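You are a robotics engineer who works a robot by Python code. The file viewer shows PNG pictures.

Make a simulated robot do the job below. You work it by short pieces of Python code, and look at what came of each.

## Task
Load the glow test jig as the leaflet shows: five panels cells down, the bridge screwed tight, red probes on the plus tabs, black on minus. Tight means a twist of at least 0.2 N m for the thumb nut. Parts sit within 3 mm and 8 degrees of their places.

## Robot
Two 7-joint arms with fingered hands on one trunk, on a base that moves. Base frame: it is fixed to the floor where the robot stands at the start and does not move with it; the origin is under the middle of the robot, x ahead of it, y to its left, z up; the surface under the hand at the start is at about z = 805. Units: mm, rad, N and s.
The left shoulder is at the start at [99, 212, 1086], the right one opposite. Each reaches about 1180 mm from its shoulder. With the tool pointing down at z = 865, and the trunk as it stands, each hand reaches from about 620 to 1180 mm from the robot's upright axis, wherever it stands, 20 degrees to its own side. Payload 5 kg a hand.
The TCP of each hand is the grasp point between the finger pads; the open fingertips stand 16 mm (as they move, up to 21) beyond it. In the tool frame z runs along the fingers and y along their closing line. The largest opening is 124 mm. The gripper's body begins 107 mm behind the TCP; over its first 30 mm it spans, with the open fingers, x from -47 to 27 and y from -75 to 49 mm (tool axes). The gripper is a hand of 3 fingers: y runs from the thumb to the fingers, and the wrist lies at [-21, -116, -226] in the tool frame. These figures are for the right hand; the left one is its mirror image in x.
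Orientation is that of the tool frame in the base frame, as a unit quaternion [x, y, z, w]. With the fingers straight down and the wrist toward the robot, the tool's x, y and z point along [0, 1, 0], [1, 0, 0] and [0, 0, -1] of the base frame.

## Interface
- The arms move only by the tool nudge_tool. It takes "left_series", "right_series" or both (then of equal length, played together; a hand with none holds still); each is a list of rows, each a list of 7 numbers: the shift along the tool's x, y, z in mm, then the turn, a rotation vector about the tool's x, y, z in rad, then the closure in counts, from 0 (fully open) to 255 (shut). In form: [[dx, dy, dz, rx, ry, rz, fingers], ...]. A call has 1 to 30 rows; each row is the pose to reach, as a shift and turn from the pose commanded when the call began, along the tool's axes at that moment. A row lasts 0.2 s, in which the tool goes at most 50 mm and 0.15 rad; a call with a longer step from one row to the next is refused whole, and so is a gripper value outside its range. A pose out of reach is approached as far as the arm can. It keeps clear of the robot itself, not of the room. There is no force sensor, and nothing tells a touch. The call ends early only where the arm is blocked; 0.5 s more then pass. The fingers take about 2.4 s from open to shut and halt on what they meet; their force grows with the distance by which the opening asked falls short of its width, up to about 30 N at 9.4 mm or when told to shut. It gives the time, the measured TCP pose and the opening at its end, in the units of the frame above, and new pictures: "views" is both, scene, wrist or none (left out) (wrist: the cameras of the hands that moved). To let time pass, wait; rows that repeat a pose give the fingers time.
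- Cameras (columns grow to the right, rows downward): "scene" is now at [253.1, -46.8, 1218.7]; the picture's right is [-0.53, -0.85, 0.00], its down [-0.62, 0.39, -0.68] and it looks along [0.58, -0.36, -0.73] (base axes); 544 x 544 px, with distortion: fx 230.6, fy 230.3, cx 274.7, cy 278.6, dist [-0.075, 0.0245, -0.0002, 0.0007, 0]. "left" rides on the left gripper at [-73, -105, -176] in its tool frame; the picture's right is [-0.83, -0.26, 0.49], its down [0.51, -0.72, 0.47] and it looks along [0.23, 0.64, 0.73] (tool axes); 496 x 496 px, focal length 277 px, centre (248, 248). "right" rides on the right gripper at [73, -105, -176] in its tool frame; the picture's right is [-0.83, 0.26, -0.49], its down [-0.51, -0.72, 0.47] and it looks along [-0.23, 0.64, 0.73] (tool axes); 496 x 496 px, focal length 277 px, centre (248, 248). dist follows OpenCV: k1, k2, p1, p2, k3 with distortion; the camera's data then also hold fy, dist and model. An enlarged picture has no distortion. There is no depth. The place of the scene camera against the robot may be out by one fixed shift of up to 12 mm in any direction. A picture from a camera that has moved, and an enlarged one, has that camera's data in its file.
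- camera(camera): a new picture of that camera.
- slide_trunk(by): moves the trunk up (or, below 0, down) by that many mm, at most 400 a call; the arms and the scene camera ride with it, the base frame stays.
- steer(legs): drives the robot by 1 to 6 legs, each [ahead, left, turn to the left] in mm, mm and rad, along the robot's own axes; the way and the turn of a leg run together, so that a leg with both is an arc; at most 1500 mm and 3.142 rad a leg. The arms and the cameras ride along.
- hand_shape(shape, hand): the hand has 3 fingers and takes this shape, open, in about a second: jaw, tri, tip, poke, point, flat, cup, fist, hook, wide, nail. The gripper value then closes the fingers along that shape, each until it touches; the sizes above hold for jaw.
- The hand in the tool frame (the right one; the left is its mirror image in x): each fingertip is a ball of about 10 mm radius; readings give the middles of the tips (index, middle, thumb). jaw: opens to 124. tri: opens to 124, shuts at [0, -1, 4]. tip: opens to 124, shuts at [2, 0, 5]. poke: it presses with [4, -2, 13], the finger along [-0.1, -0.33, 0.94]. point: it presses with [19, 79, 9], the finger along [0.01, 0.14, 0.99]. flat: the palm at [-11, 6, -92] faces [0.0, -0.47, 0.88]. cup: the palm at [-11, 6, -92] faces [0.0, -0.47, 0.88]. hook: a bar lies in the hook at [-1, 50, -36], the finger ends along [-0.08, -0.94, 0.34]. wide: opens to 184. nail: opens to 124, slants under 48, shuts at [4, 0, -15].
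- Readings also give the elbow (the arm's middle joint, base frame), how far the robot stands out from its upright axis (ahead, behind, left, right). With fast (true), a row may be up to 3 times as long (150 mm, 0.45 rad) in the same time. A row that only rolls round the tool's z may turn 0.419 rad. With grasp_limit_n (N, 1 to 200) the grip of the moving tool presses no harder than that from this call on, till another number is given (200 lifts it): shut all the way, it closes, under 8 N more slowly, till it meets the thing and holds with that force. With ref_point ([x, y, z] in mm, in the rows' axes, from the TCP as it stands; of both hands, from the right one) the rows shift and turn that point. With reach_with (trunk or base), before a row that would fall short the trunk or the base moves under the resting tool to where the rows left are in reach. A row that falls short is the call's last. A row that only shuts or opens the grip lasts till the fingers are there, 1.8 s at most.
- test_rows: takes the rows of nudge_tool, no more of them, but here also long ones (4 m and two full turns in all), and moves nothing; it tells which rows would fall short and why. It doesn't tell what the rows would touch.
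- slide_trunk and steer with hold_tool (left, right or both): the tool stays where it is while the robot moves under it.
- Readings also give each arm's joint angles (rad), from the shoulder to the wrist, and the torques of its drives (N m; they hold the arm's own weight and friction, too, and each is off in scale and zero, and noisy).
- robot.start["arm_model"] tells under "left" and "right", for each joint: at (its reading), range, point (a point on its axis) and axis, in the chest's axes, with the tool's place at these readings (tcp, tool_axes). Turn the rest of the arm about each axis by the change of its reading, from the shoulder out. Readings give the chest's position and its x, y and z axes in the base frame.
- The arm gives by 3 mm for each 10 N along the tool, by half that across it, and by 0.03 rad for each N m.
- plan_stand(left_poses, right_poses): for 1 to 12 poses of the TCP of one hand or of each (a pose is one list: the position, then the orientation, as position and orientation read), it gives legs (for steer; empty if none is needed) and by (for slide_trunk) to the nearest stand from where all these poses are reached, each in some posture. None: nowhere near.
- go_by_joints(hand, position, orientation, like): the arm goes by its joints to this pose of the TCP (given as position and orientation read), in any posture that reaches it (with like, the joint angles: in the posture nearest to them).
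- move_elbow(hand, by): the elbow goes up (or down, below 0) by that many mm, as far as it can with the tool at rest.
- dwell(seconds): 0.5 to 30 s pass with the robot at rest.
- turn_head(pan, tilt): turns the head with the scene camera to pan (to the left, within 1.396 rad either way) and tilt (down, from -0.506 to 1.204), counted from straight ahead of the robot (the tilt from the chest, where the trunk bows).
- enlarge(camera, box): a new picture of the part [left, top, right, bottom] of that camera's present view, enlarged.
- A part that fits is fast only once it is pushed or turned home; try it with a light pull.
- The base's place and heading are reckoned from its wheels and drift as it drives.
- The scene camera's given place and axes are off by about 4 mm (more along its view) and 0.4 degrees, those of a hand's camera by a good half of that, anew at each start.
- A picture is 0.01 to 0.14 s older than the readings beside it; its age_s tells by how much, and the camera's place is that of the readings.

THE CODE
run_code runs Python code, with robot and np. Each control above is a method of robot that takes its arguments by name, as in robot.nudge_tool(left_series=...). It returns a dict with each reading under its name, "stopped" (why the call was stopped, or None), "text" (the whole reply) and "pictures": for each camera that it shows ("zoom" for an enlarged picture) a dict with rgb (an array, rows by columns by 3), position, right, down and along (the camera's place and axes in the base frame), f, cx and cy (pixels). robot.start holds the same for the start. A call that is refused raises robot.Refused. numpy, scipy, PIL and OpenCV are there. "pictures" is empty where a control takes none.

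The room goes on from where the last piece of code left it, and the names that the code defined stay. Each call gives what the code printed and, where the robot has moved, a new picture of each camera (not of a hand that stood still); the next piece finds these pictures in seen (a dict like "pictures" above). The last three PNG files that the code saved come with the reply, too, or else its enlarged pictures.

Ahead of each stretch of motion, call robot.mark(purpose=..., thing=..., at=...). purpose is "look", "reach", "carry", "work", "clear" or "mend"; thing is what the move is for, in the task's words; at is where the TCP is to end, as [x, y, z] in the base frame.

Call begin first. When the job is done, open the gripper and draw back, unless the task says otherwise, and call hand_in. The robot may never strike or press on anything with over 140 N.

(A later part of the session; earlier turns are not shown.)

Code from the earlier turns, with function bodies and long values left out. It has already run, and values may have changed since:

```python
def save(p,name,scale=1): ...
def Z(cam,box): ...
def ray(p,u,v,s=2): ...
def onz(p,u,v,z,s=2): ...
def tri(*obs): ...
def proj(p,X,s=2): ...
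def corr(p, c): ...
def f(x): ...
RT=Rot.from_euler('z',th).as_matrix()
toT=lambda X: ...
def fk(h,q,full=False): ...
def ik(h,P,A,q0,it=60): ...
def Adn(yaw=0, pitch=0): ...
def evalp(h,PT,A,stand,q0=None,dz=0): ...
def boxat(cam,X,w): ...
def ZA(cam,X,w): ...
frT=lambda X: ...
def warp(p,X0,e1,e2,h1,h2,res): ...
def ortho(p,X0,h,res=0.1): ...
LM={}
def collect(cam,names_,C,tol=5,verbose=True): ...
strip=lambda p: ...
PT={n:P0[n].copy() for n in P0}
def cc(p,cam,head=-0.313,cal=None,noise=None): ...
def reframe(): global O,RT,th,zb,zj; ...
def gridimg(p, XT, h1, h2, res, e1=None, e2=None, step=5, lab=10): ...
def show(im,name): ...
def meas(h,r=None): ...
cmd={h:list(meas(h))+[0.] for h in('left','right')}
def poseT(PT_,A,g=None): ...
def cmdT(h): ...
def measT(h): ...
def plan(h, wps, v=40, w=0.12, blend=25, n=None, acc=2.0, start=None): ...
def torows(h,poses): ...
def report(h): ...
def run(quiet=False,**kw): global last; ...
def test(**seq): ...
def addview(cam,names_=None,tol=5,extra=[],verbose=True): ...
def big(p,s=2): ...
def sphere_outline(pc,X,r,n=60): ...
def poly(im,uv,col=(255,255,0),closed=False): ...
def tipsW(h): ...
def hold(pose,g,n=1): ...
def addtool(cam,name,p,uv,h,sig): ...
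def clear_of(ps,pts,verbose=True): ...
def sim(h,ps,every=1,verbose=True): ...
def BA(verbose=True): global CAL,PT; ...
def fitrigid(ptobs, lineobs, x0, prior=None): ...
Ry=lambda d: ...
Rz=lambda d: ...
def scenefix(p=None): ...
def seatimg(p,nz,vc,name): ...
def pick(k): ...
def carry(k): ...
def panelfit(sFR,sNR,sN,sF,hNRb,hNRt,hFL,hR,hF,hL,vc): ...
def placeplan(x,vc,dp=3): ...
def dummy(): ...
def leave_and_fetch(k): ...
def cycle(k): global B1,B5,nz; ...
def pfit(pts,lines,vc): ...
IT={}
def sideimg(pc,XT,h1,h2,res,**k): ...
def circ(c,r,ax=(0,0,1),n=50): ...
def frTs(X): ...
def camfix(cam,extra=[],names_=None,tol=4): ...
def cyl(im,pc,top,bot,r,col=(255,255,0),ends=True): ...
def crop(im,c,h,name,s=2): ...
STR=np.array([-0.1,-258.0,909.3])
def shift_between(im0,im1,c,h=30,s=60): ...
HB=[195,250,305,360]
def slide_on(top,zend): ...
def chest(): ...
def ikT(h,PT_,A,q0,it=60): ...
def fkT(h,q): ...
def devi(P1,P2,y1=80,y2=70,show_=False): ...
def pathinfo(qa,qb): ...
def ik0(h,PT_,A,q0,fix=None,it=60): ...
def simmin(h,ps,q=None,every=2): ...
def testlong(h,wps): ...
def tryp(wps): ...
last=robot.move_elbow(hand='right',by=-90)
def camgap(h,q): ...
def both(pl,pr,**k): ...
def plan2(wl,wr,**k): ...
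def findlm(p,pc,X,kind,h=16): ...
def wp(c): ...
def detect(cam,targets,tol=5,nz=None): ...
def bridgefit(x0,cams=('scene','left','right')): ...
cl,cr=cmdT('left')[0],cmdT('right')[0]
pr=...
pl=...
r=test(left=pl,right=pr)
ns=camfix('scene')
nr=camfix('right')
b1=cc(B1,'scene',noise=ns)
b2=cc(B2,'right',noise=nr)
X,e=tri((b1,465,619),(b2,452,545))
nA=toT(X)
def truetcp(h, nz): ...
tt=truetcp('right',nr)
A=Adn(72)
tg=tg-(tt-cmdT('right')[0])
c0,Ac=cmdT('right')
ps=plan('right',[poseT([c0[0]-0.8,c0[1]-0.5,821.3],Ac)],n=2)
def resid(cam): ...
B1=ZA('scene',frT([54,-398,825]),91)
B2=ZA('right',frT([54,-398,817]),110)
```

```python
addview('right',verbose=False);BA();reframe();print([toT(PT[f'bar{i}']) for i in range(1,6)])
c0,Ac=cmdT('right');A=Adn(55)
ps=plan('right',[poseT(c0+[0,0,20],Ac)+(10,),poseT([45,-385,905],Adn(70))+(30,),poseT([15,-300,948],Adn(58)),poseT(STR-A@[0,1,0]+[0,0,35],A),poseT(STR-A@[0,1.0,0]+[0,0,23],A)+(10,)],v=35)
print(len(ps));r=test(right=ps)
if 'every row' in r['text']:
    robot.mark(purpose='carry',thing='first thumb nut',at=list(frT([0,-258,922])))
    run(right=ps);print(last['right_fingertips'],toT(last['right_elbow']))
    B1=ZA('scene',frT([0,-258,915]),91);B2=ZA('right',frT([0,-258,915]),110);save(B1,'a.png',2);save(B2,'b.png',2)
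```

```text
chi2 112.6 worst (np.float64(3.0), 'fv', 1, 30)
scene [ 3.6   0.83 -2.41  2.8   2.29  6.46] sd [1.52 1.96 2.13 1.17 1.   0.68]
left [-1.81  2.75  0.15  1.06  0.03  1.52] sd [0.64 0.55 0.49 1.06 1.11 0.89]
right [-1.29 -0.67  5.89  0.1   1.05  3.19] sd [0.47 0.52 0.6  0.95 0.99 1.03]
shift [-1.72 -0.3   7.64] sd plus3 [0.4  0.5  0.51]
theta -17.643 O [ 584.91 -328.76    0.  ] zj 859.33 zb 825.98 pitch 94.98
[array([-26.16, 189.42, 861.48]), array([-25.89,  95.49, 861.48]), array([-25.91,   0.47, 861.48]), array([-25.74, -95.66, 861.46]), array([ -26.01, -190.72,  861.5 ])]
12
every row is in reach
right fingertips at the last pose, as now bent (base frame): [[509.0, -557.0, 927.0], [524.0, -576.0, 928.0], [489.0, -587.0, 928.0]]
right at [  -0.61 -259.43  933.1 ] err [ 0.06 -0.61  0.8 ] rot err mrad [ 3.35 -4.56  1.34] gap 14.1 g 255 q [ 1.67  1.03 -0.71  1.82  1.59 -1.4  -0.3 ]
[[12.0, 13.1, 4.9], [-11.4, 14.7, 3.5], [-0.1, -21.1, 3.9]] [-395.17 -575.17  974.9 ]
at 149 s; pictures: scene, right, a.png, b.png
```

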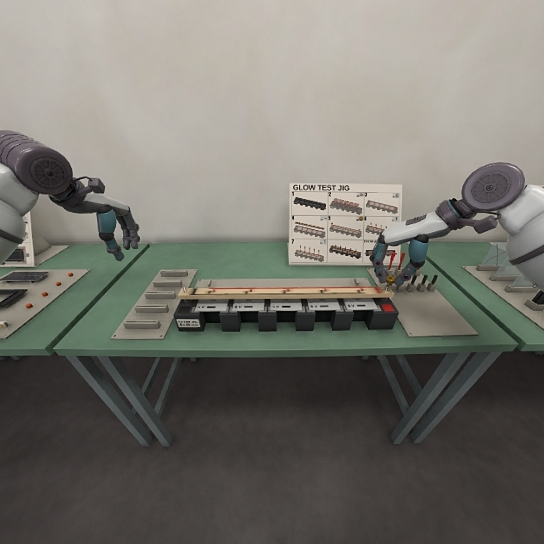

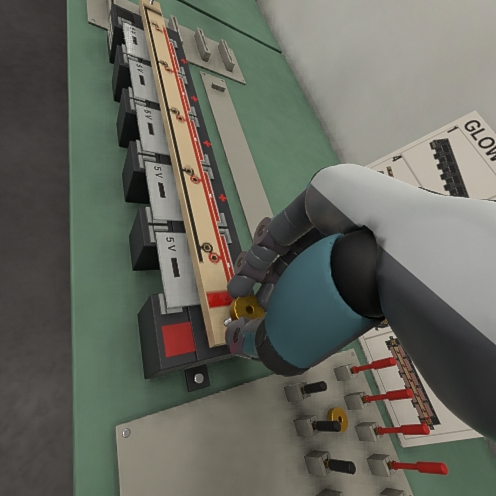

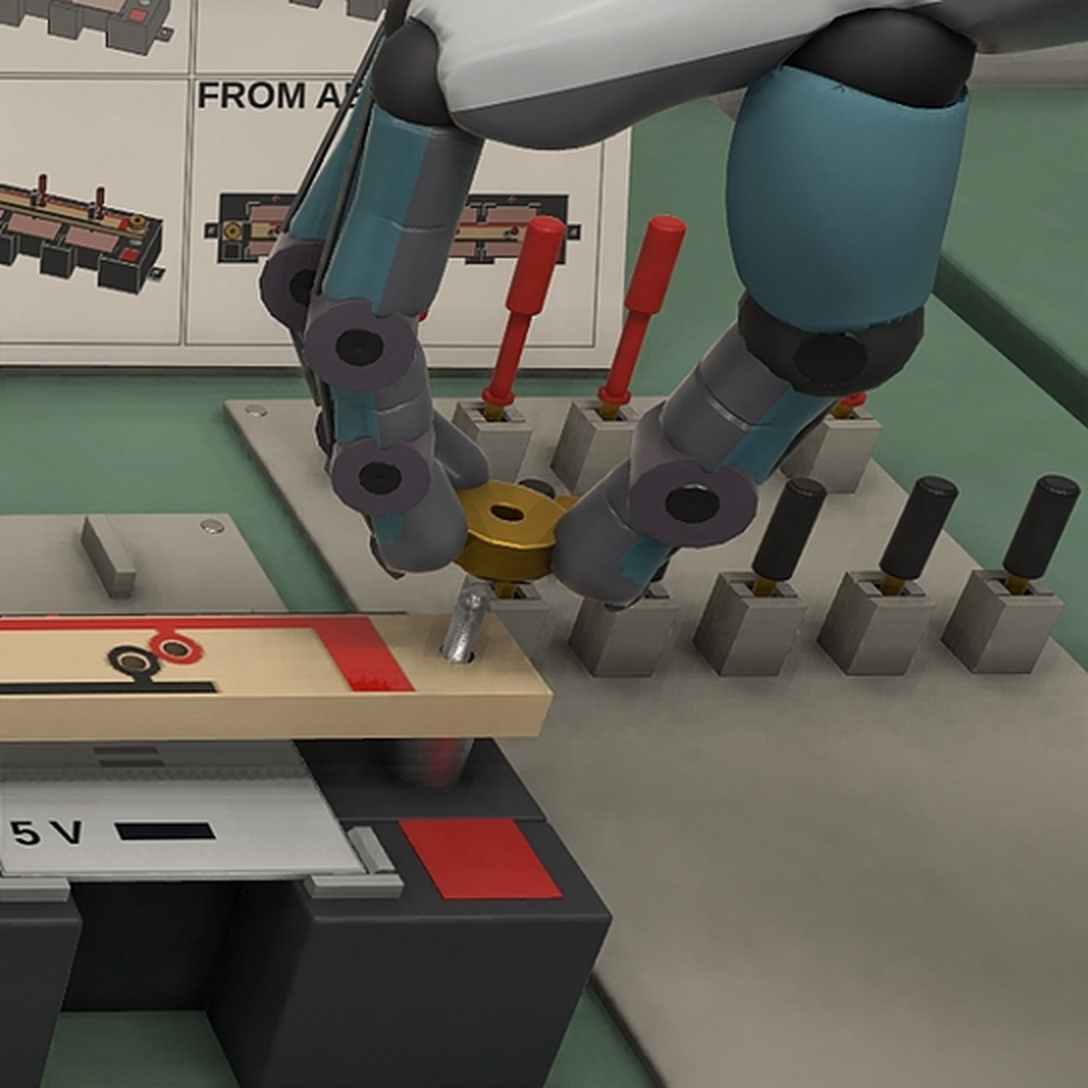

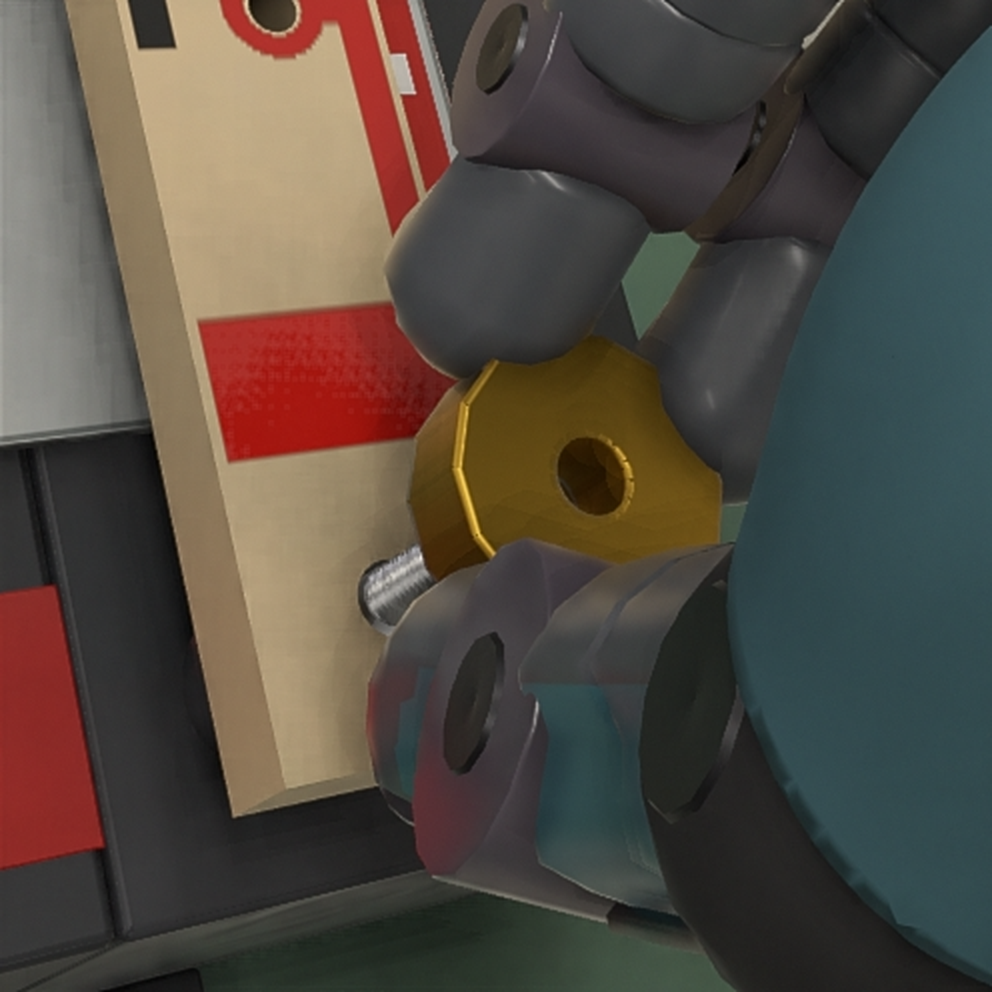

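```python
ns=camfix('scene');nr=camfix('right')
b1=cc(B1,'scene',noise=ns);b2=cc(B2,'right',noise=nr)
X,e=tri((b1,507,513),(b2,595,476));top=toT(X);print('nut top',top,e,'tcp',truetcp('right',nr))
print('stud top by scene',toT(onz(b1,476,597,909.3)))
for pc,nm in((b1,'a.png'),(b2,'b.png')):
    im=big(pc);cyl(im,pc,top-[0,0,0.5],top-[0,0,9.5],13);cyl(im,pc,STR-[0,0,1],STR-[0,0,18],2.9,(0,255,0));poly(im,proj(pc,frTs(circ(top,3.3))))
    crop(im,proj(pc,frT([0,-258,915])),230,nm)
c0,Ac=cmdT('right')
for sg in (1,-1):
    testlong('right',[poseT([0,-259,922],Adn(55+sg*15*k)) for k in range(1,14)])
```

```text
scene 6 lm; nz [-0.06  0.06 -0.18 -0.27 -0.47 -0.07] max res 1.1
right 10 lm; nz [-0.4  -0.02 -0.39  0.34 -1.71  0.05] max res 1.5
nut top [  -0.47 -258.7   929.16] [0.09 0.09] tcp [  -1.44 -259.29  933.04]
stud top by scene [  -4.13 -256.    909.3 ]
a.png origin 254 335 scale 2
b.png origin 287 289 scale 2
right hand would fall short: row 11, 12, 13 (row 11: joint 6, 7 at its end (1 is at the shoulder); short by 2.0 mm and 0.07 rad; another posture of the arm reaches the last pose; with reach_with the robot looks for a place from which the rows are in reach)
right hand would fall short: row 12, 13 (row 12: joint 6, 7 at its end (1 is at the shoulder); short by 2.0 mm and 0.332 rad; another posture of the arm reaches the last pose; with reach_with the robot looks for a place from which the rows are in reach)
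at 149 s; pictures: scene, a.png, b.png
```

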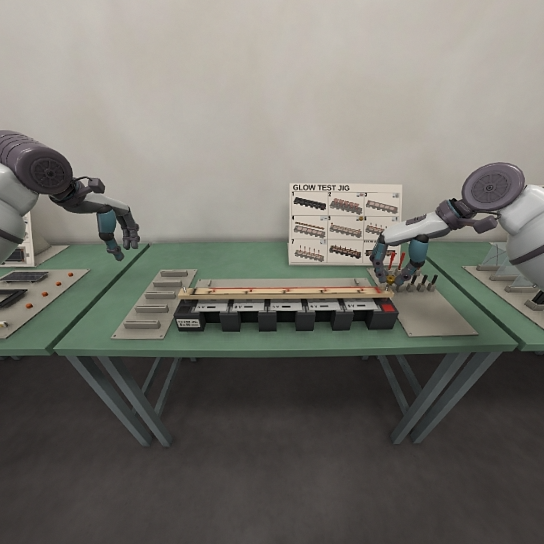

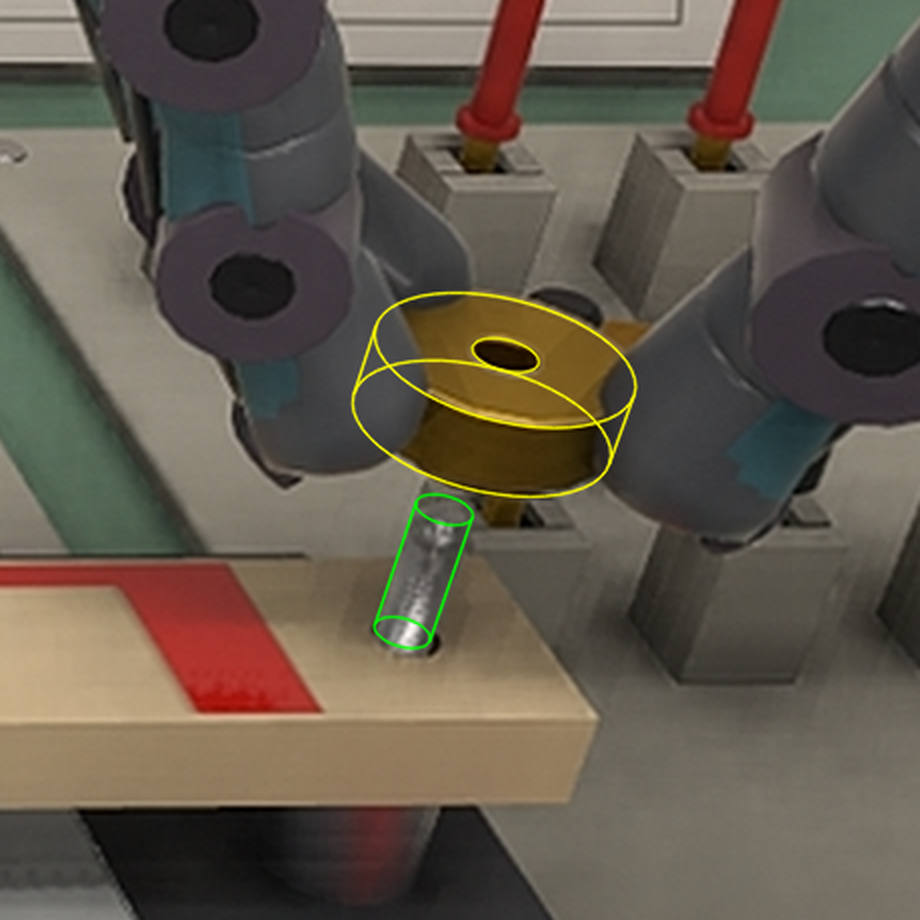

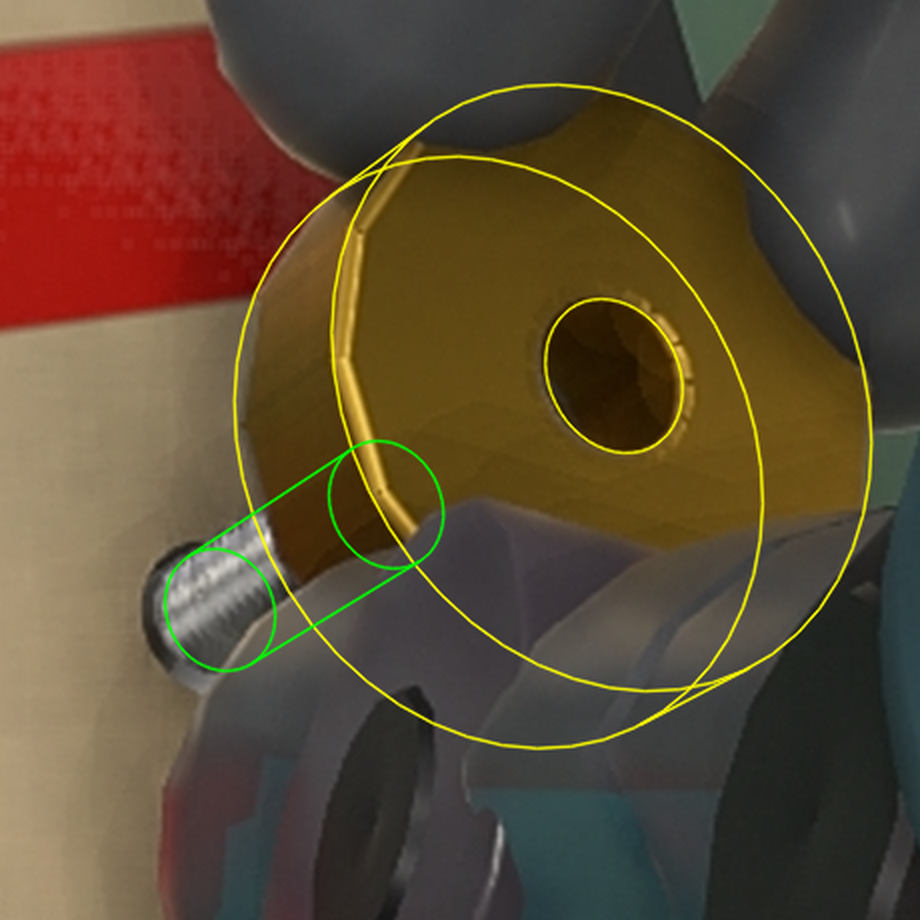

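```python
STR=np.array([-0.3,-258.1,909.3]);STL=np.array([-0.3,258.05,909.3])
c0,Ac=cmdT('right');d=STR-top;d[2]=0
H0=Z('right',HB)
run(right=plan('right',[poseT(c0+d+[0,0,-4],Ac),poseT(c0+d+[0,0,-10],Ac)+(2.5,)],v=4,acc=1));print(last['right_fingertips'],last['right_joint torques'])
def nutlook(h,st,zguess,names=('a.png','b.png')):
    global B1,B2,b1,b2,nr
    B1=ZA('scene',frT([st[0],st[1],zguess-5]),91);B2=ZA(h,frT([st[0],st[1],zguess-5]),110)
    ns=camfix('scene');nr=camfix(h);b1=cc(B1,'scene',noise=ns);b2=cc(B2,h,noise=nr);top=np.array([st[0],st[1],zguess])
    print('tcp',truetcp(h,nr),'cmd',cmdT(h)[0])
    for pc,nm in((b1,names[0]),(b2,names[1])):
        im=big(pc);cyl(im,pc,top-[0,0,0.5],top-[0,0,9],12.8);poly(im,proj(pc,frTs(circ(top,3.3))))
        crop(im,proj(pc,frT([st[0],st[1],zguess-8])),230,nm)
nutlook('right',STR,919.2)
```

```text
right at [  -0.14 -257.6   920.  ] err [ 0.36  0.62 -2.3 ] rot err mrad [ 3.35 -4.56  1.34] gap 14.1 g 255 q [ 1.68  1.04 -0.73  1.82  1.6  -1.37 -0.3 ]
[[12.0, 13.1, 4.9], [-11.4, 14.7, 3.5], [-0.1, -21.1, 3.9]] [35.06, 12.4, 15.27, 2.55, 0.96, 0.92, -0.07]
scene 6 lm; nz [-0.06  0.09 -0.11 -0.34 -0.56 -0.13] max res 0.5
right 10 lm; nz [ 1.09 -0.45  0.49  2.08 -0.42 -0.98] max res 2.2
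tcp [   1.05 -256.86  920.51] cmd [  -0.5  -258.22  922.3 ]
a.png origin 257 340 scale 2
b.png origin 252 314 scale 2
at 150 s; pictures: scene, right, a.png, b.png
```

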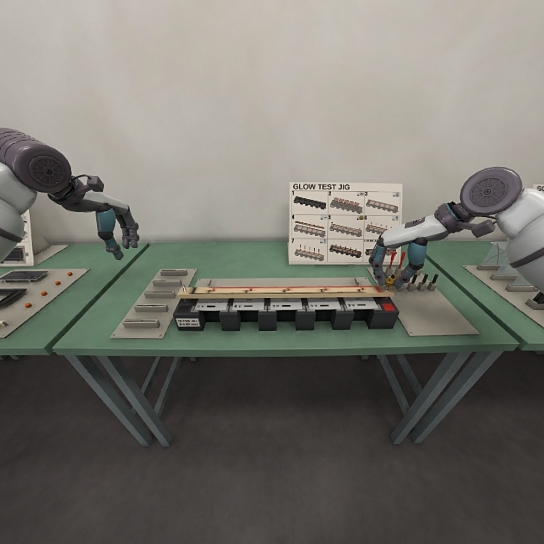

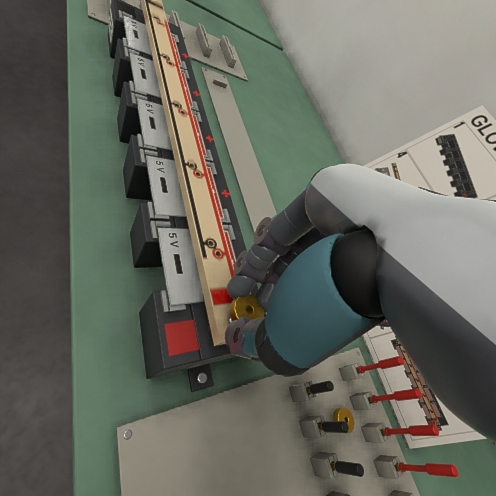

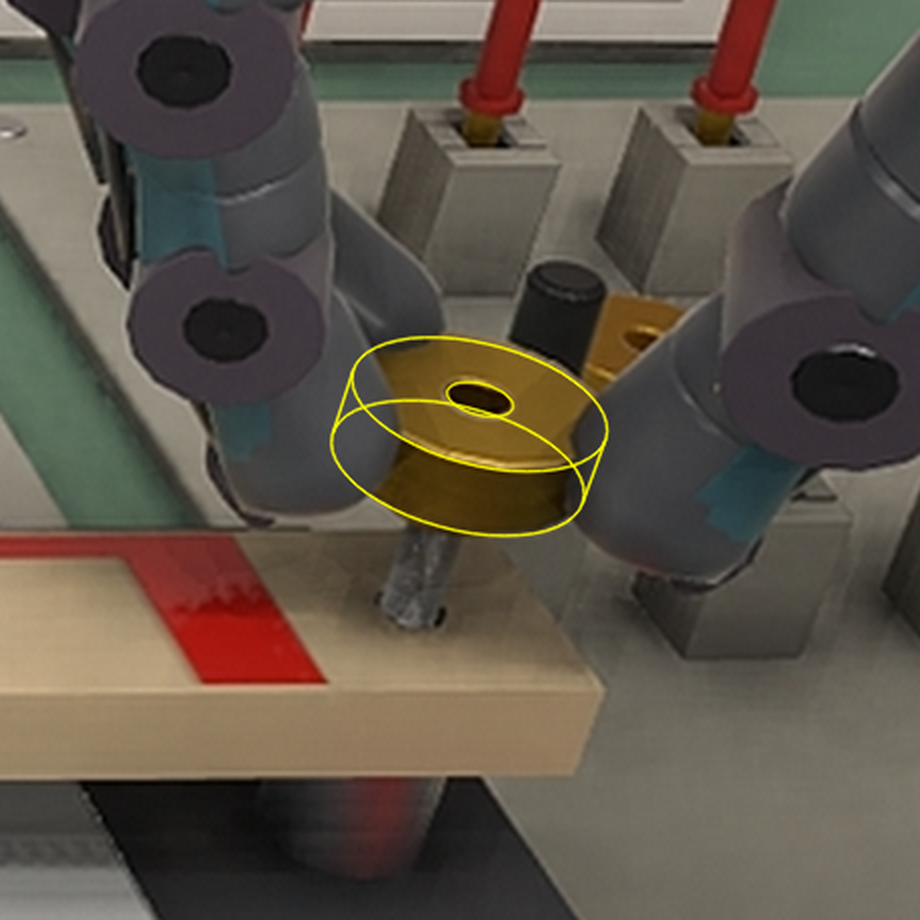

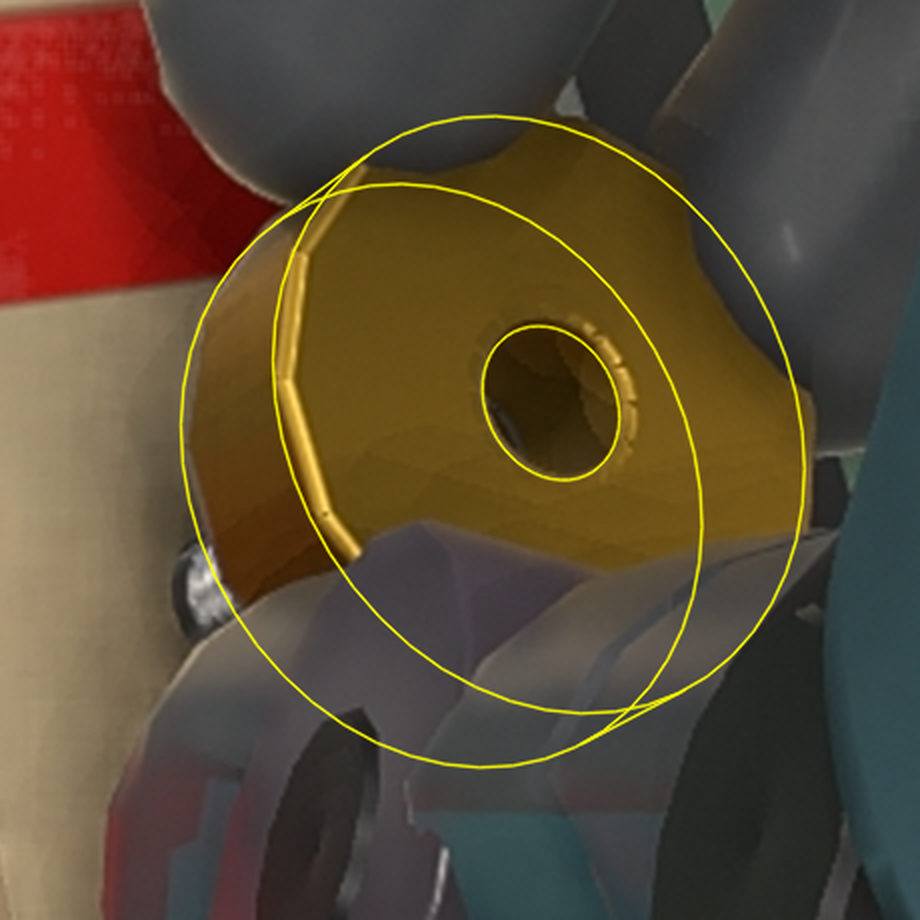

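```python
c0,Ac=cmdT('right')
run(right=plan('right',[poseT(c0+[0,0,-4],Ac)],v=2,acc=1));print(last['right_fingertips'],last['right_joint torques'])
nutlook('right',STR,915.2)
H1=Z('right',HB);print(shift_between(H0['rgb'],H1['rgb'],proj(cc(H1,'right'),frT([STR[0],STR[1],915.2]),1),34))
```

```text
right at [  -1.31 -257.55  919.6 ] err [-0.81  0.67  1.3 ] rot err mrad [ 3.35 -4.56  1.34] gap 14.1 g 255 q [ 1.67  1.04 -0.73  1.82  1.59 -1.37 -0.31]
[[12.0, 13.1, 4.9], [-11.4, 14.7, 3.5], [-0.1, -21.1, 3.9]] [34.98, 12.23, 15.27, 2.63, 1.03, 0.9, -0.04]
scene 6 lm; nz [-0.05  0.06 -0.13 -0.27 -0.6  -0.11] max res 0.5
right 10 lm; nz [-0.35  0.41 -0.94  0.71 -0.46 -0.97] max res 2.0
tcp [  -2.15 -258.04  919.94] cmd [  -0.5  -258.22  918.3 ]
a.png origin 251 343 scale 2
b.png origin 267 295 scale 2
(array([0, 0]), 0.97)
at 151 s; pictures: scene, right, a.png, b.png
```

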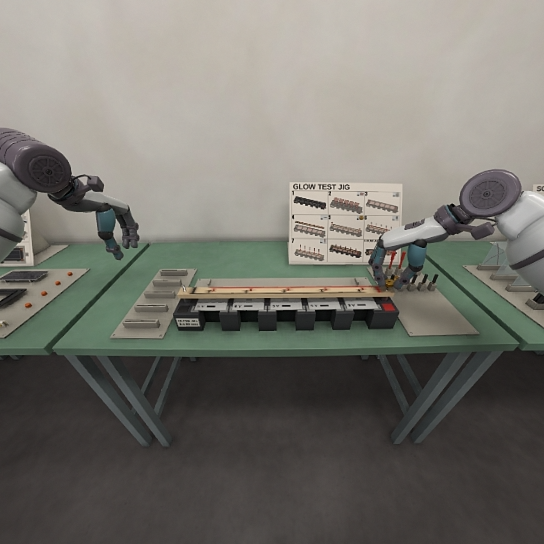

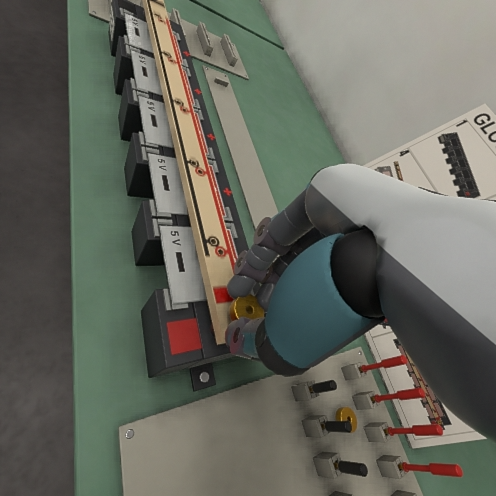

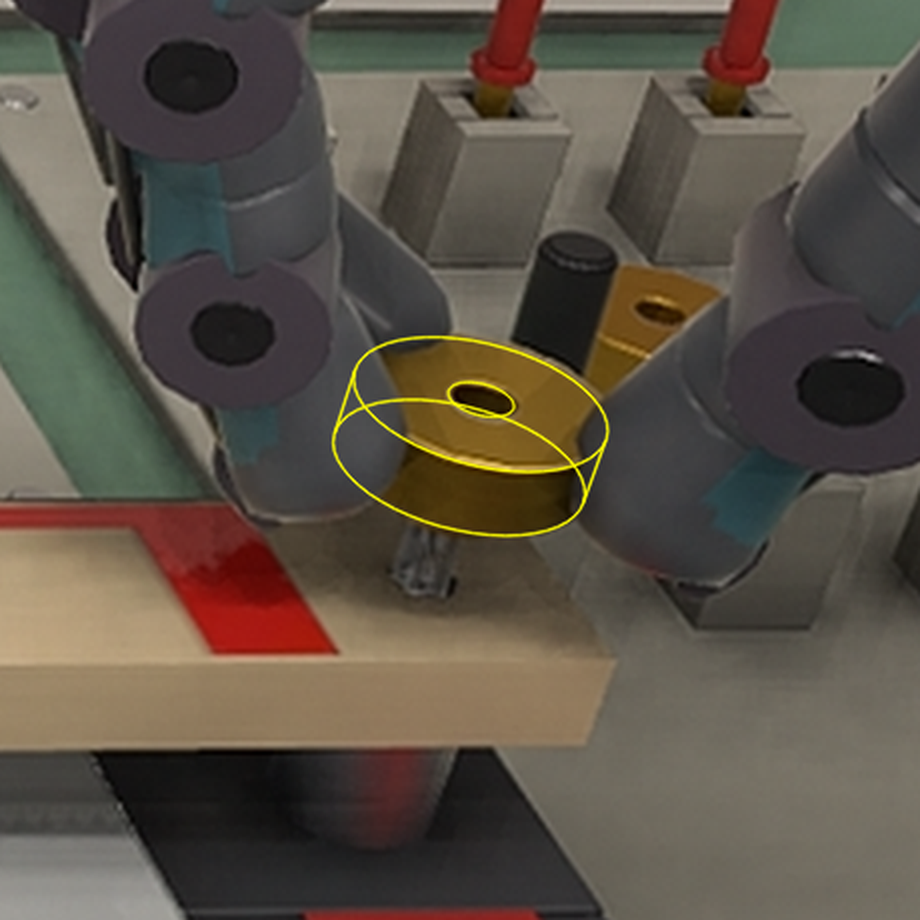

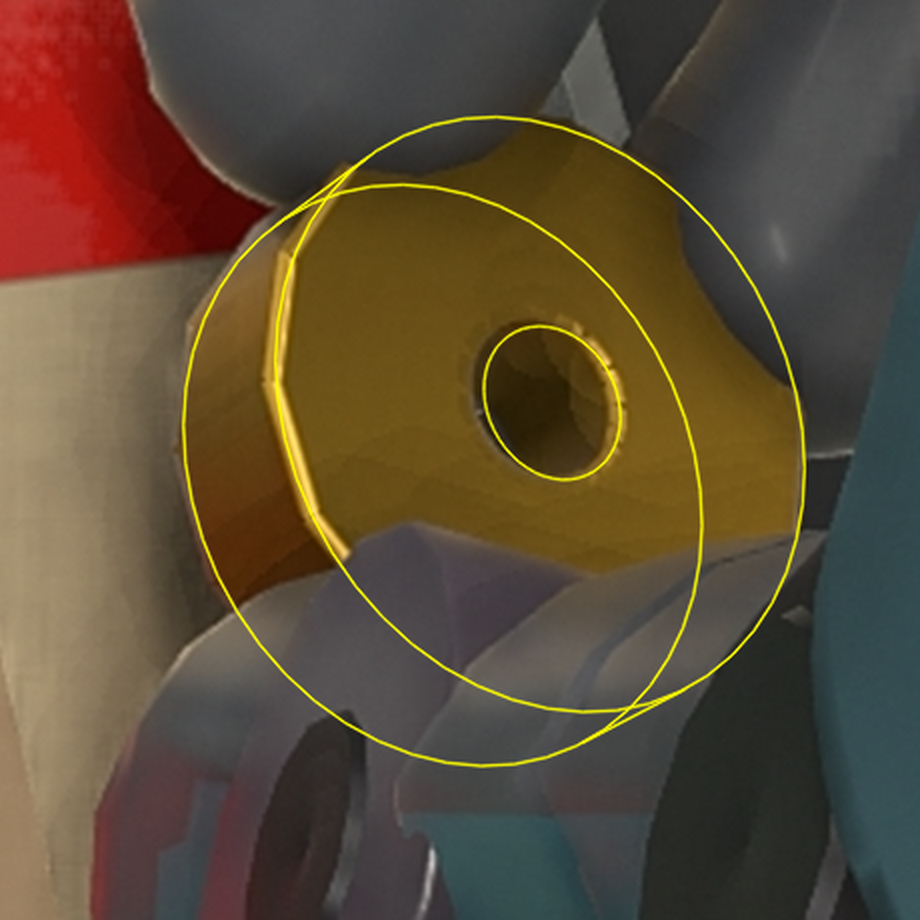

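```python
c0,Ac=cmdT('right')
run(right=plan('right',[poseT(c0+[0,0,-6],Ac)],v=2,acc=1));print(last['right_fingertips'],last['right_joint torques'])
nutlook('right',STR,909.0)
```

```text
right at [  -0.59 -258.16  911.8 ] err [-0.09  0.06 -0.5 ] rot err mrad [ 3.35 -4.56  1.34] gap 14.2 g 255 q [ 1.66  1.04 -0.73  1.82  1.59 -1.36 -0.31]
[[12.0, 13.1, 4.9], [-11.4, 14.7, 3.5], [-0.1, -21.1, 3.9]] [35.56, 12.99, 15.98, 3.17, 1.33, 0.82, 0.04]
scene 6 lm; nz [-0.06  0.09 -0.06 -0.33 -0.57 -0.07] max res 0.5
right 10 lm; nz [ 1.28  0.14  0.71  0.79  0.08 -0.83] max res 2.6
tcp [   0.93 -258.19  911.93] cmd [  -0.5  -258.22  912.3 ]
a.png origin 256 342 scale 2
b.png origin 246 303 scale 2
at 152 s; pictures: scene, right, a.png, b.png
```

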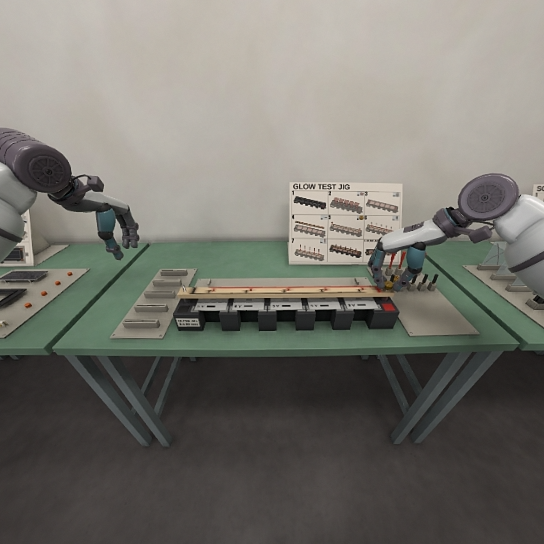

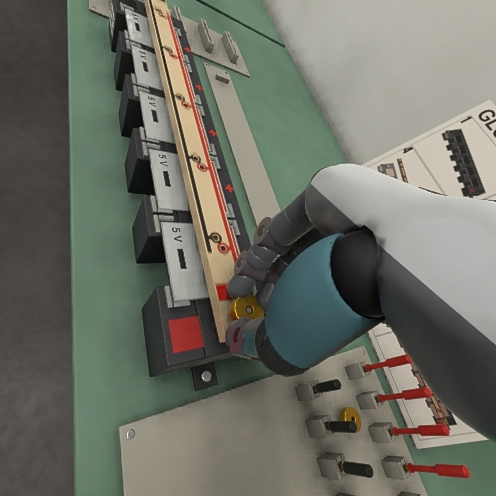

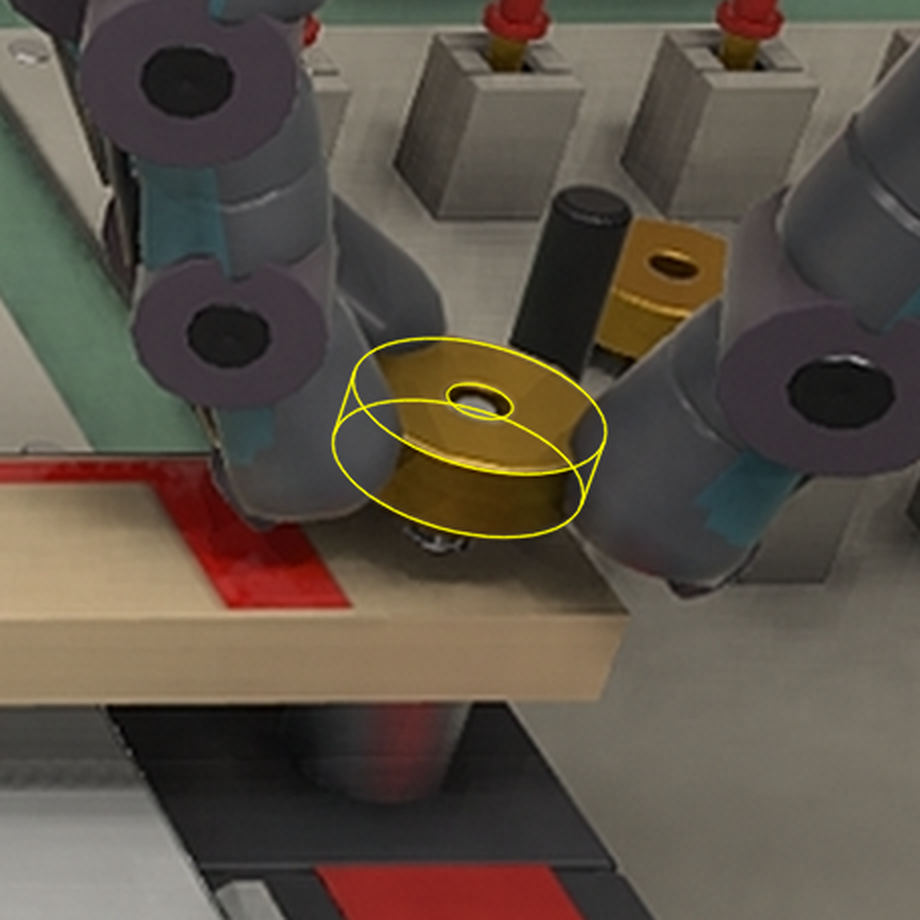

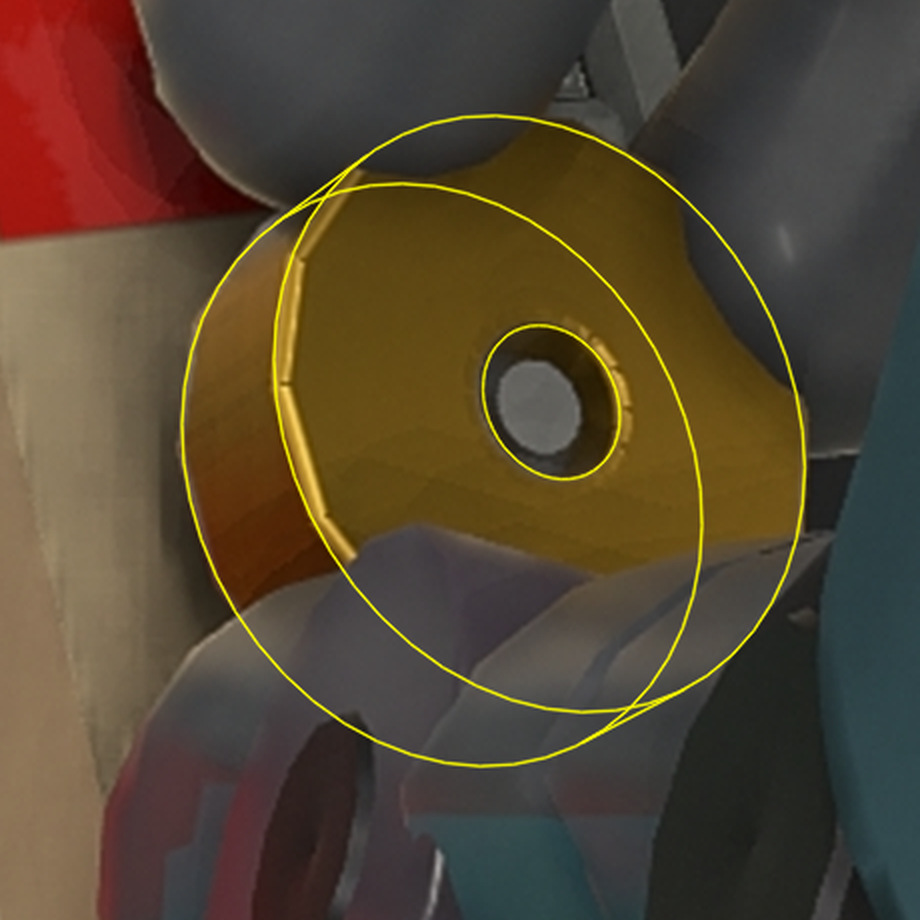

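```python
c0,Ac=cmdT('right')
run(right=plan('right',[poseT(c0+[0,0,-3],Ac)],v=1.5,acc=1));print(last['right_fingertips'],last['right_joint torques'])
nutlook('right',STR,906.0)
```

```text
right at [   0.01 -258.39  910.7 ] err [ 0.51 -0.17  1.4 ] rot err mrad [ 3.05 -6.53  1.34] gap 13.9 g 255 q [ 1.66  1.04 -0.73  1.82  1.59 -1.35 -0.31]
[[11.5, 13.0, 3.5], [-13.0, 14.2, 4.1], [-0.1, -21.1, 3.9]] [32.07, 12.89, 13.19, 2.72, 0.77, 0.54, -0.08]
scene 6 lm; nz [-0.04  0.09 -0.14 -0.36 -0.51 -0.11] max res 0.5
right 10 lm; nz [ 0.82  1.04 -0.66  0.9  -0.63  0.35] max res 2.1
tcp [   0.23 -259.56  911.08] cmd [  -0.5  -258.22  909.3 ]
a.png origin 251 341 scale 2
b.png origin 251 287 scale 2
at 153 s; pictures: scene, a.png, b.png
```

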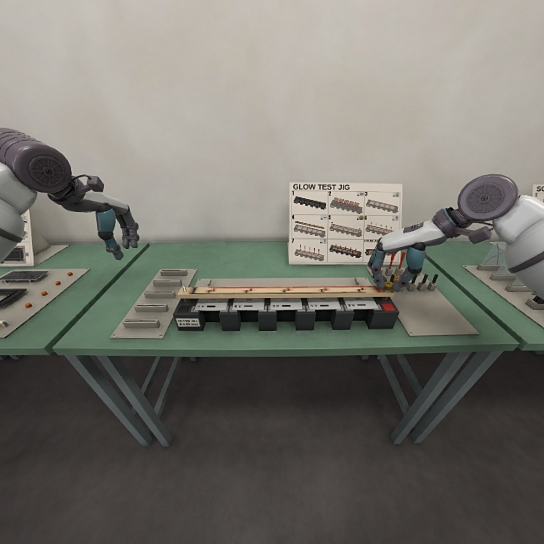

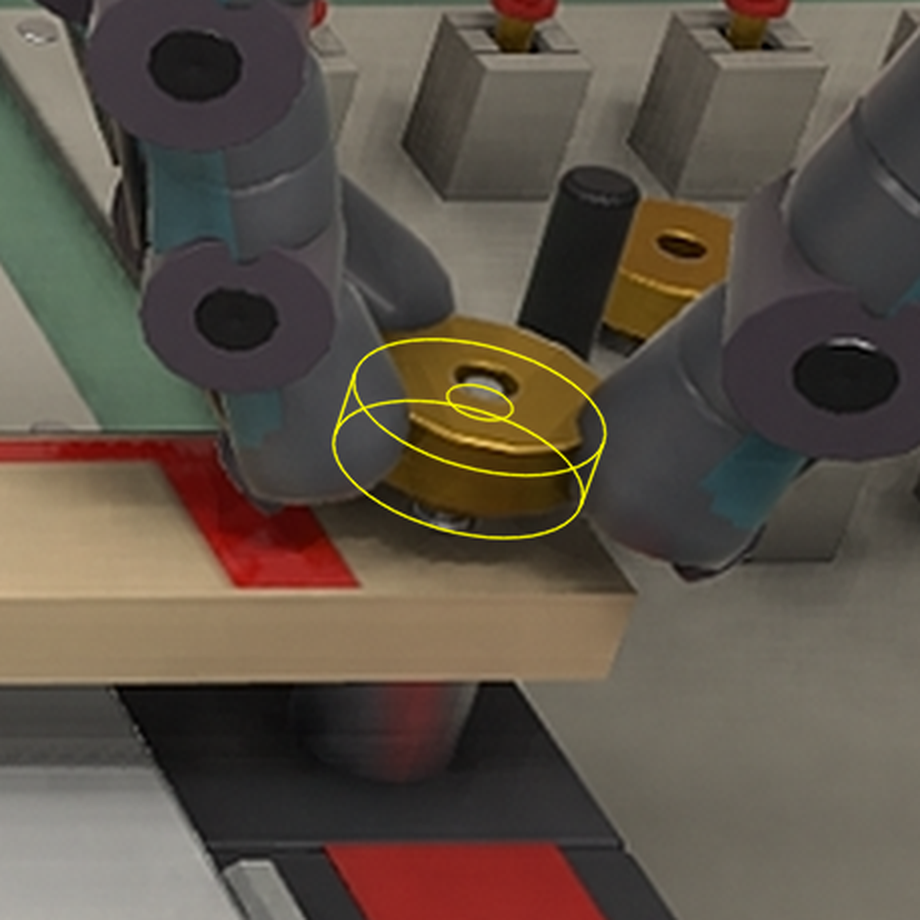

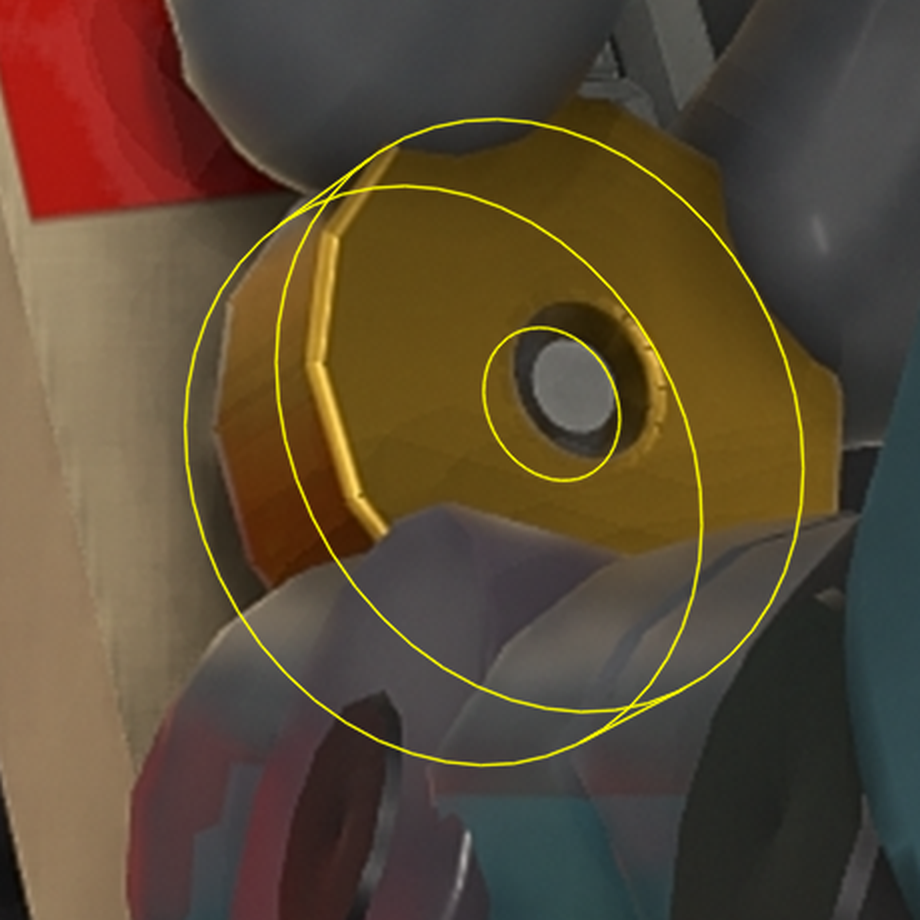

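```python
NC=np.array([-0.3,0.7,0])
def yawof(h):
    A=cmdT(h)[1];return np.degrees(np.arctan2(A[1,1],A[0,1]))
def stroke(h,piv,y0,y1,z0,z1,g0,g1=None,rate=0.28,n=None,nc=None):
    nc=NC if nc is None else nc
    n=n or int(np.ceil(abs(np.radians(y1-y0))/rate+2));t=np.arange(1,n+1)/n;a=2/n if n>4 else 0.5
    s=np.where(t<a,t*t/(2*a),np.where(t>1-a,1-a-(1-t)**2/(2*a),t-a/2))/(1-a);out=[]
    for k in s:
        A=Adn(y0+(y1-y0)*k);P=np.array([piv[0],piv[1],0])-A@nc;P[2]=z0+(z1-z0)*k
        out.append(poseT(P,A,g0 if g1 is None else g0+(g1-g0)*k))
    return out
c0,Ac=cmdT('right');pivR=c0+Ac@NC;print(pivR,yawof('right'))
ps=stroke('right',pivR,55,-95,c0[2],909.8,255,rate=0.2);r=test(right=ps)
robot.mark(purpose='work',thing='right thumb nut',at=list(frT([0,-258,910])))
run(right=ps,grasp_limit_n=14);print(last['right_fingertips'],last['right_joint torques'],toT(last['right_elbow']))
nutlook('right',STR,908.5)
```

```text
[   0.15 -257.82  909.3 ] 55.0
every row is in reach
right fingertips at the last pose, as now bent (base frame): [[513.0, -590.0, 906.0], [490.0, -581.0, 906.0], [515.0, -554.0, 906.0]]
right at [  -0.04 -259.56  912.  ] err [-0.55 -2.41  2.2 ] rot err mrad [-5.52 -4.64  4.73] gap 14.2 g 255 q [ 2.5   0.77 -1.86  1.8   1.43 -2.01  2.58]
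[[12.7, 13.8, 5.1], [-11.8, 15.2, 4.2], [0.6, -20.6, 2.9]] [41.09, -8.1, 15.61, -1.43, 0.73, -0.08, -0.17] [-286.18 -485.31 1182.5 ]
scene 6 lm; nz [-0.07  0.09  0.08 -0.28 -0.41 -0.18] max res 0.7
right 1 lm; nz [-0.38  0.94 -0.51 -0.82 -0.54 -0.03] max res 1.9
tcp [   0.04 -258.29  911.63] cmd [   0.51 -257.15  909.8 ]
a.png origin 258 340 scale 2
b.png origin 270 282 scale 2
at 157 s; pictures: scene, right, a.png, b.png
```

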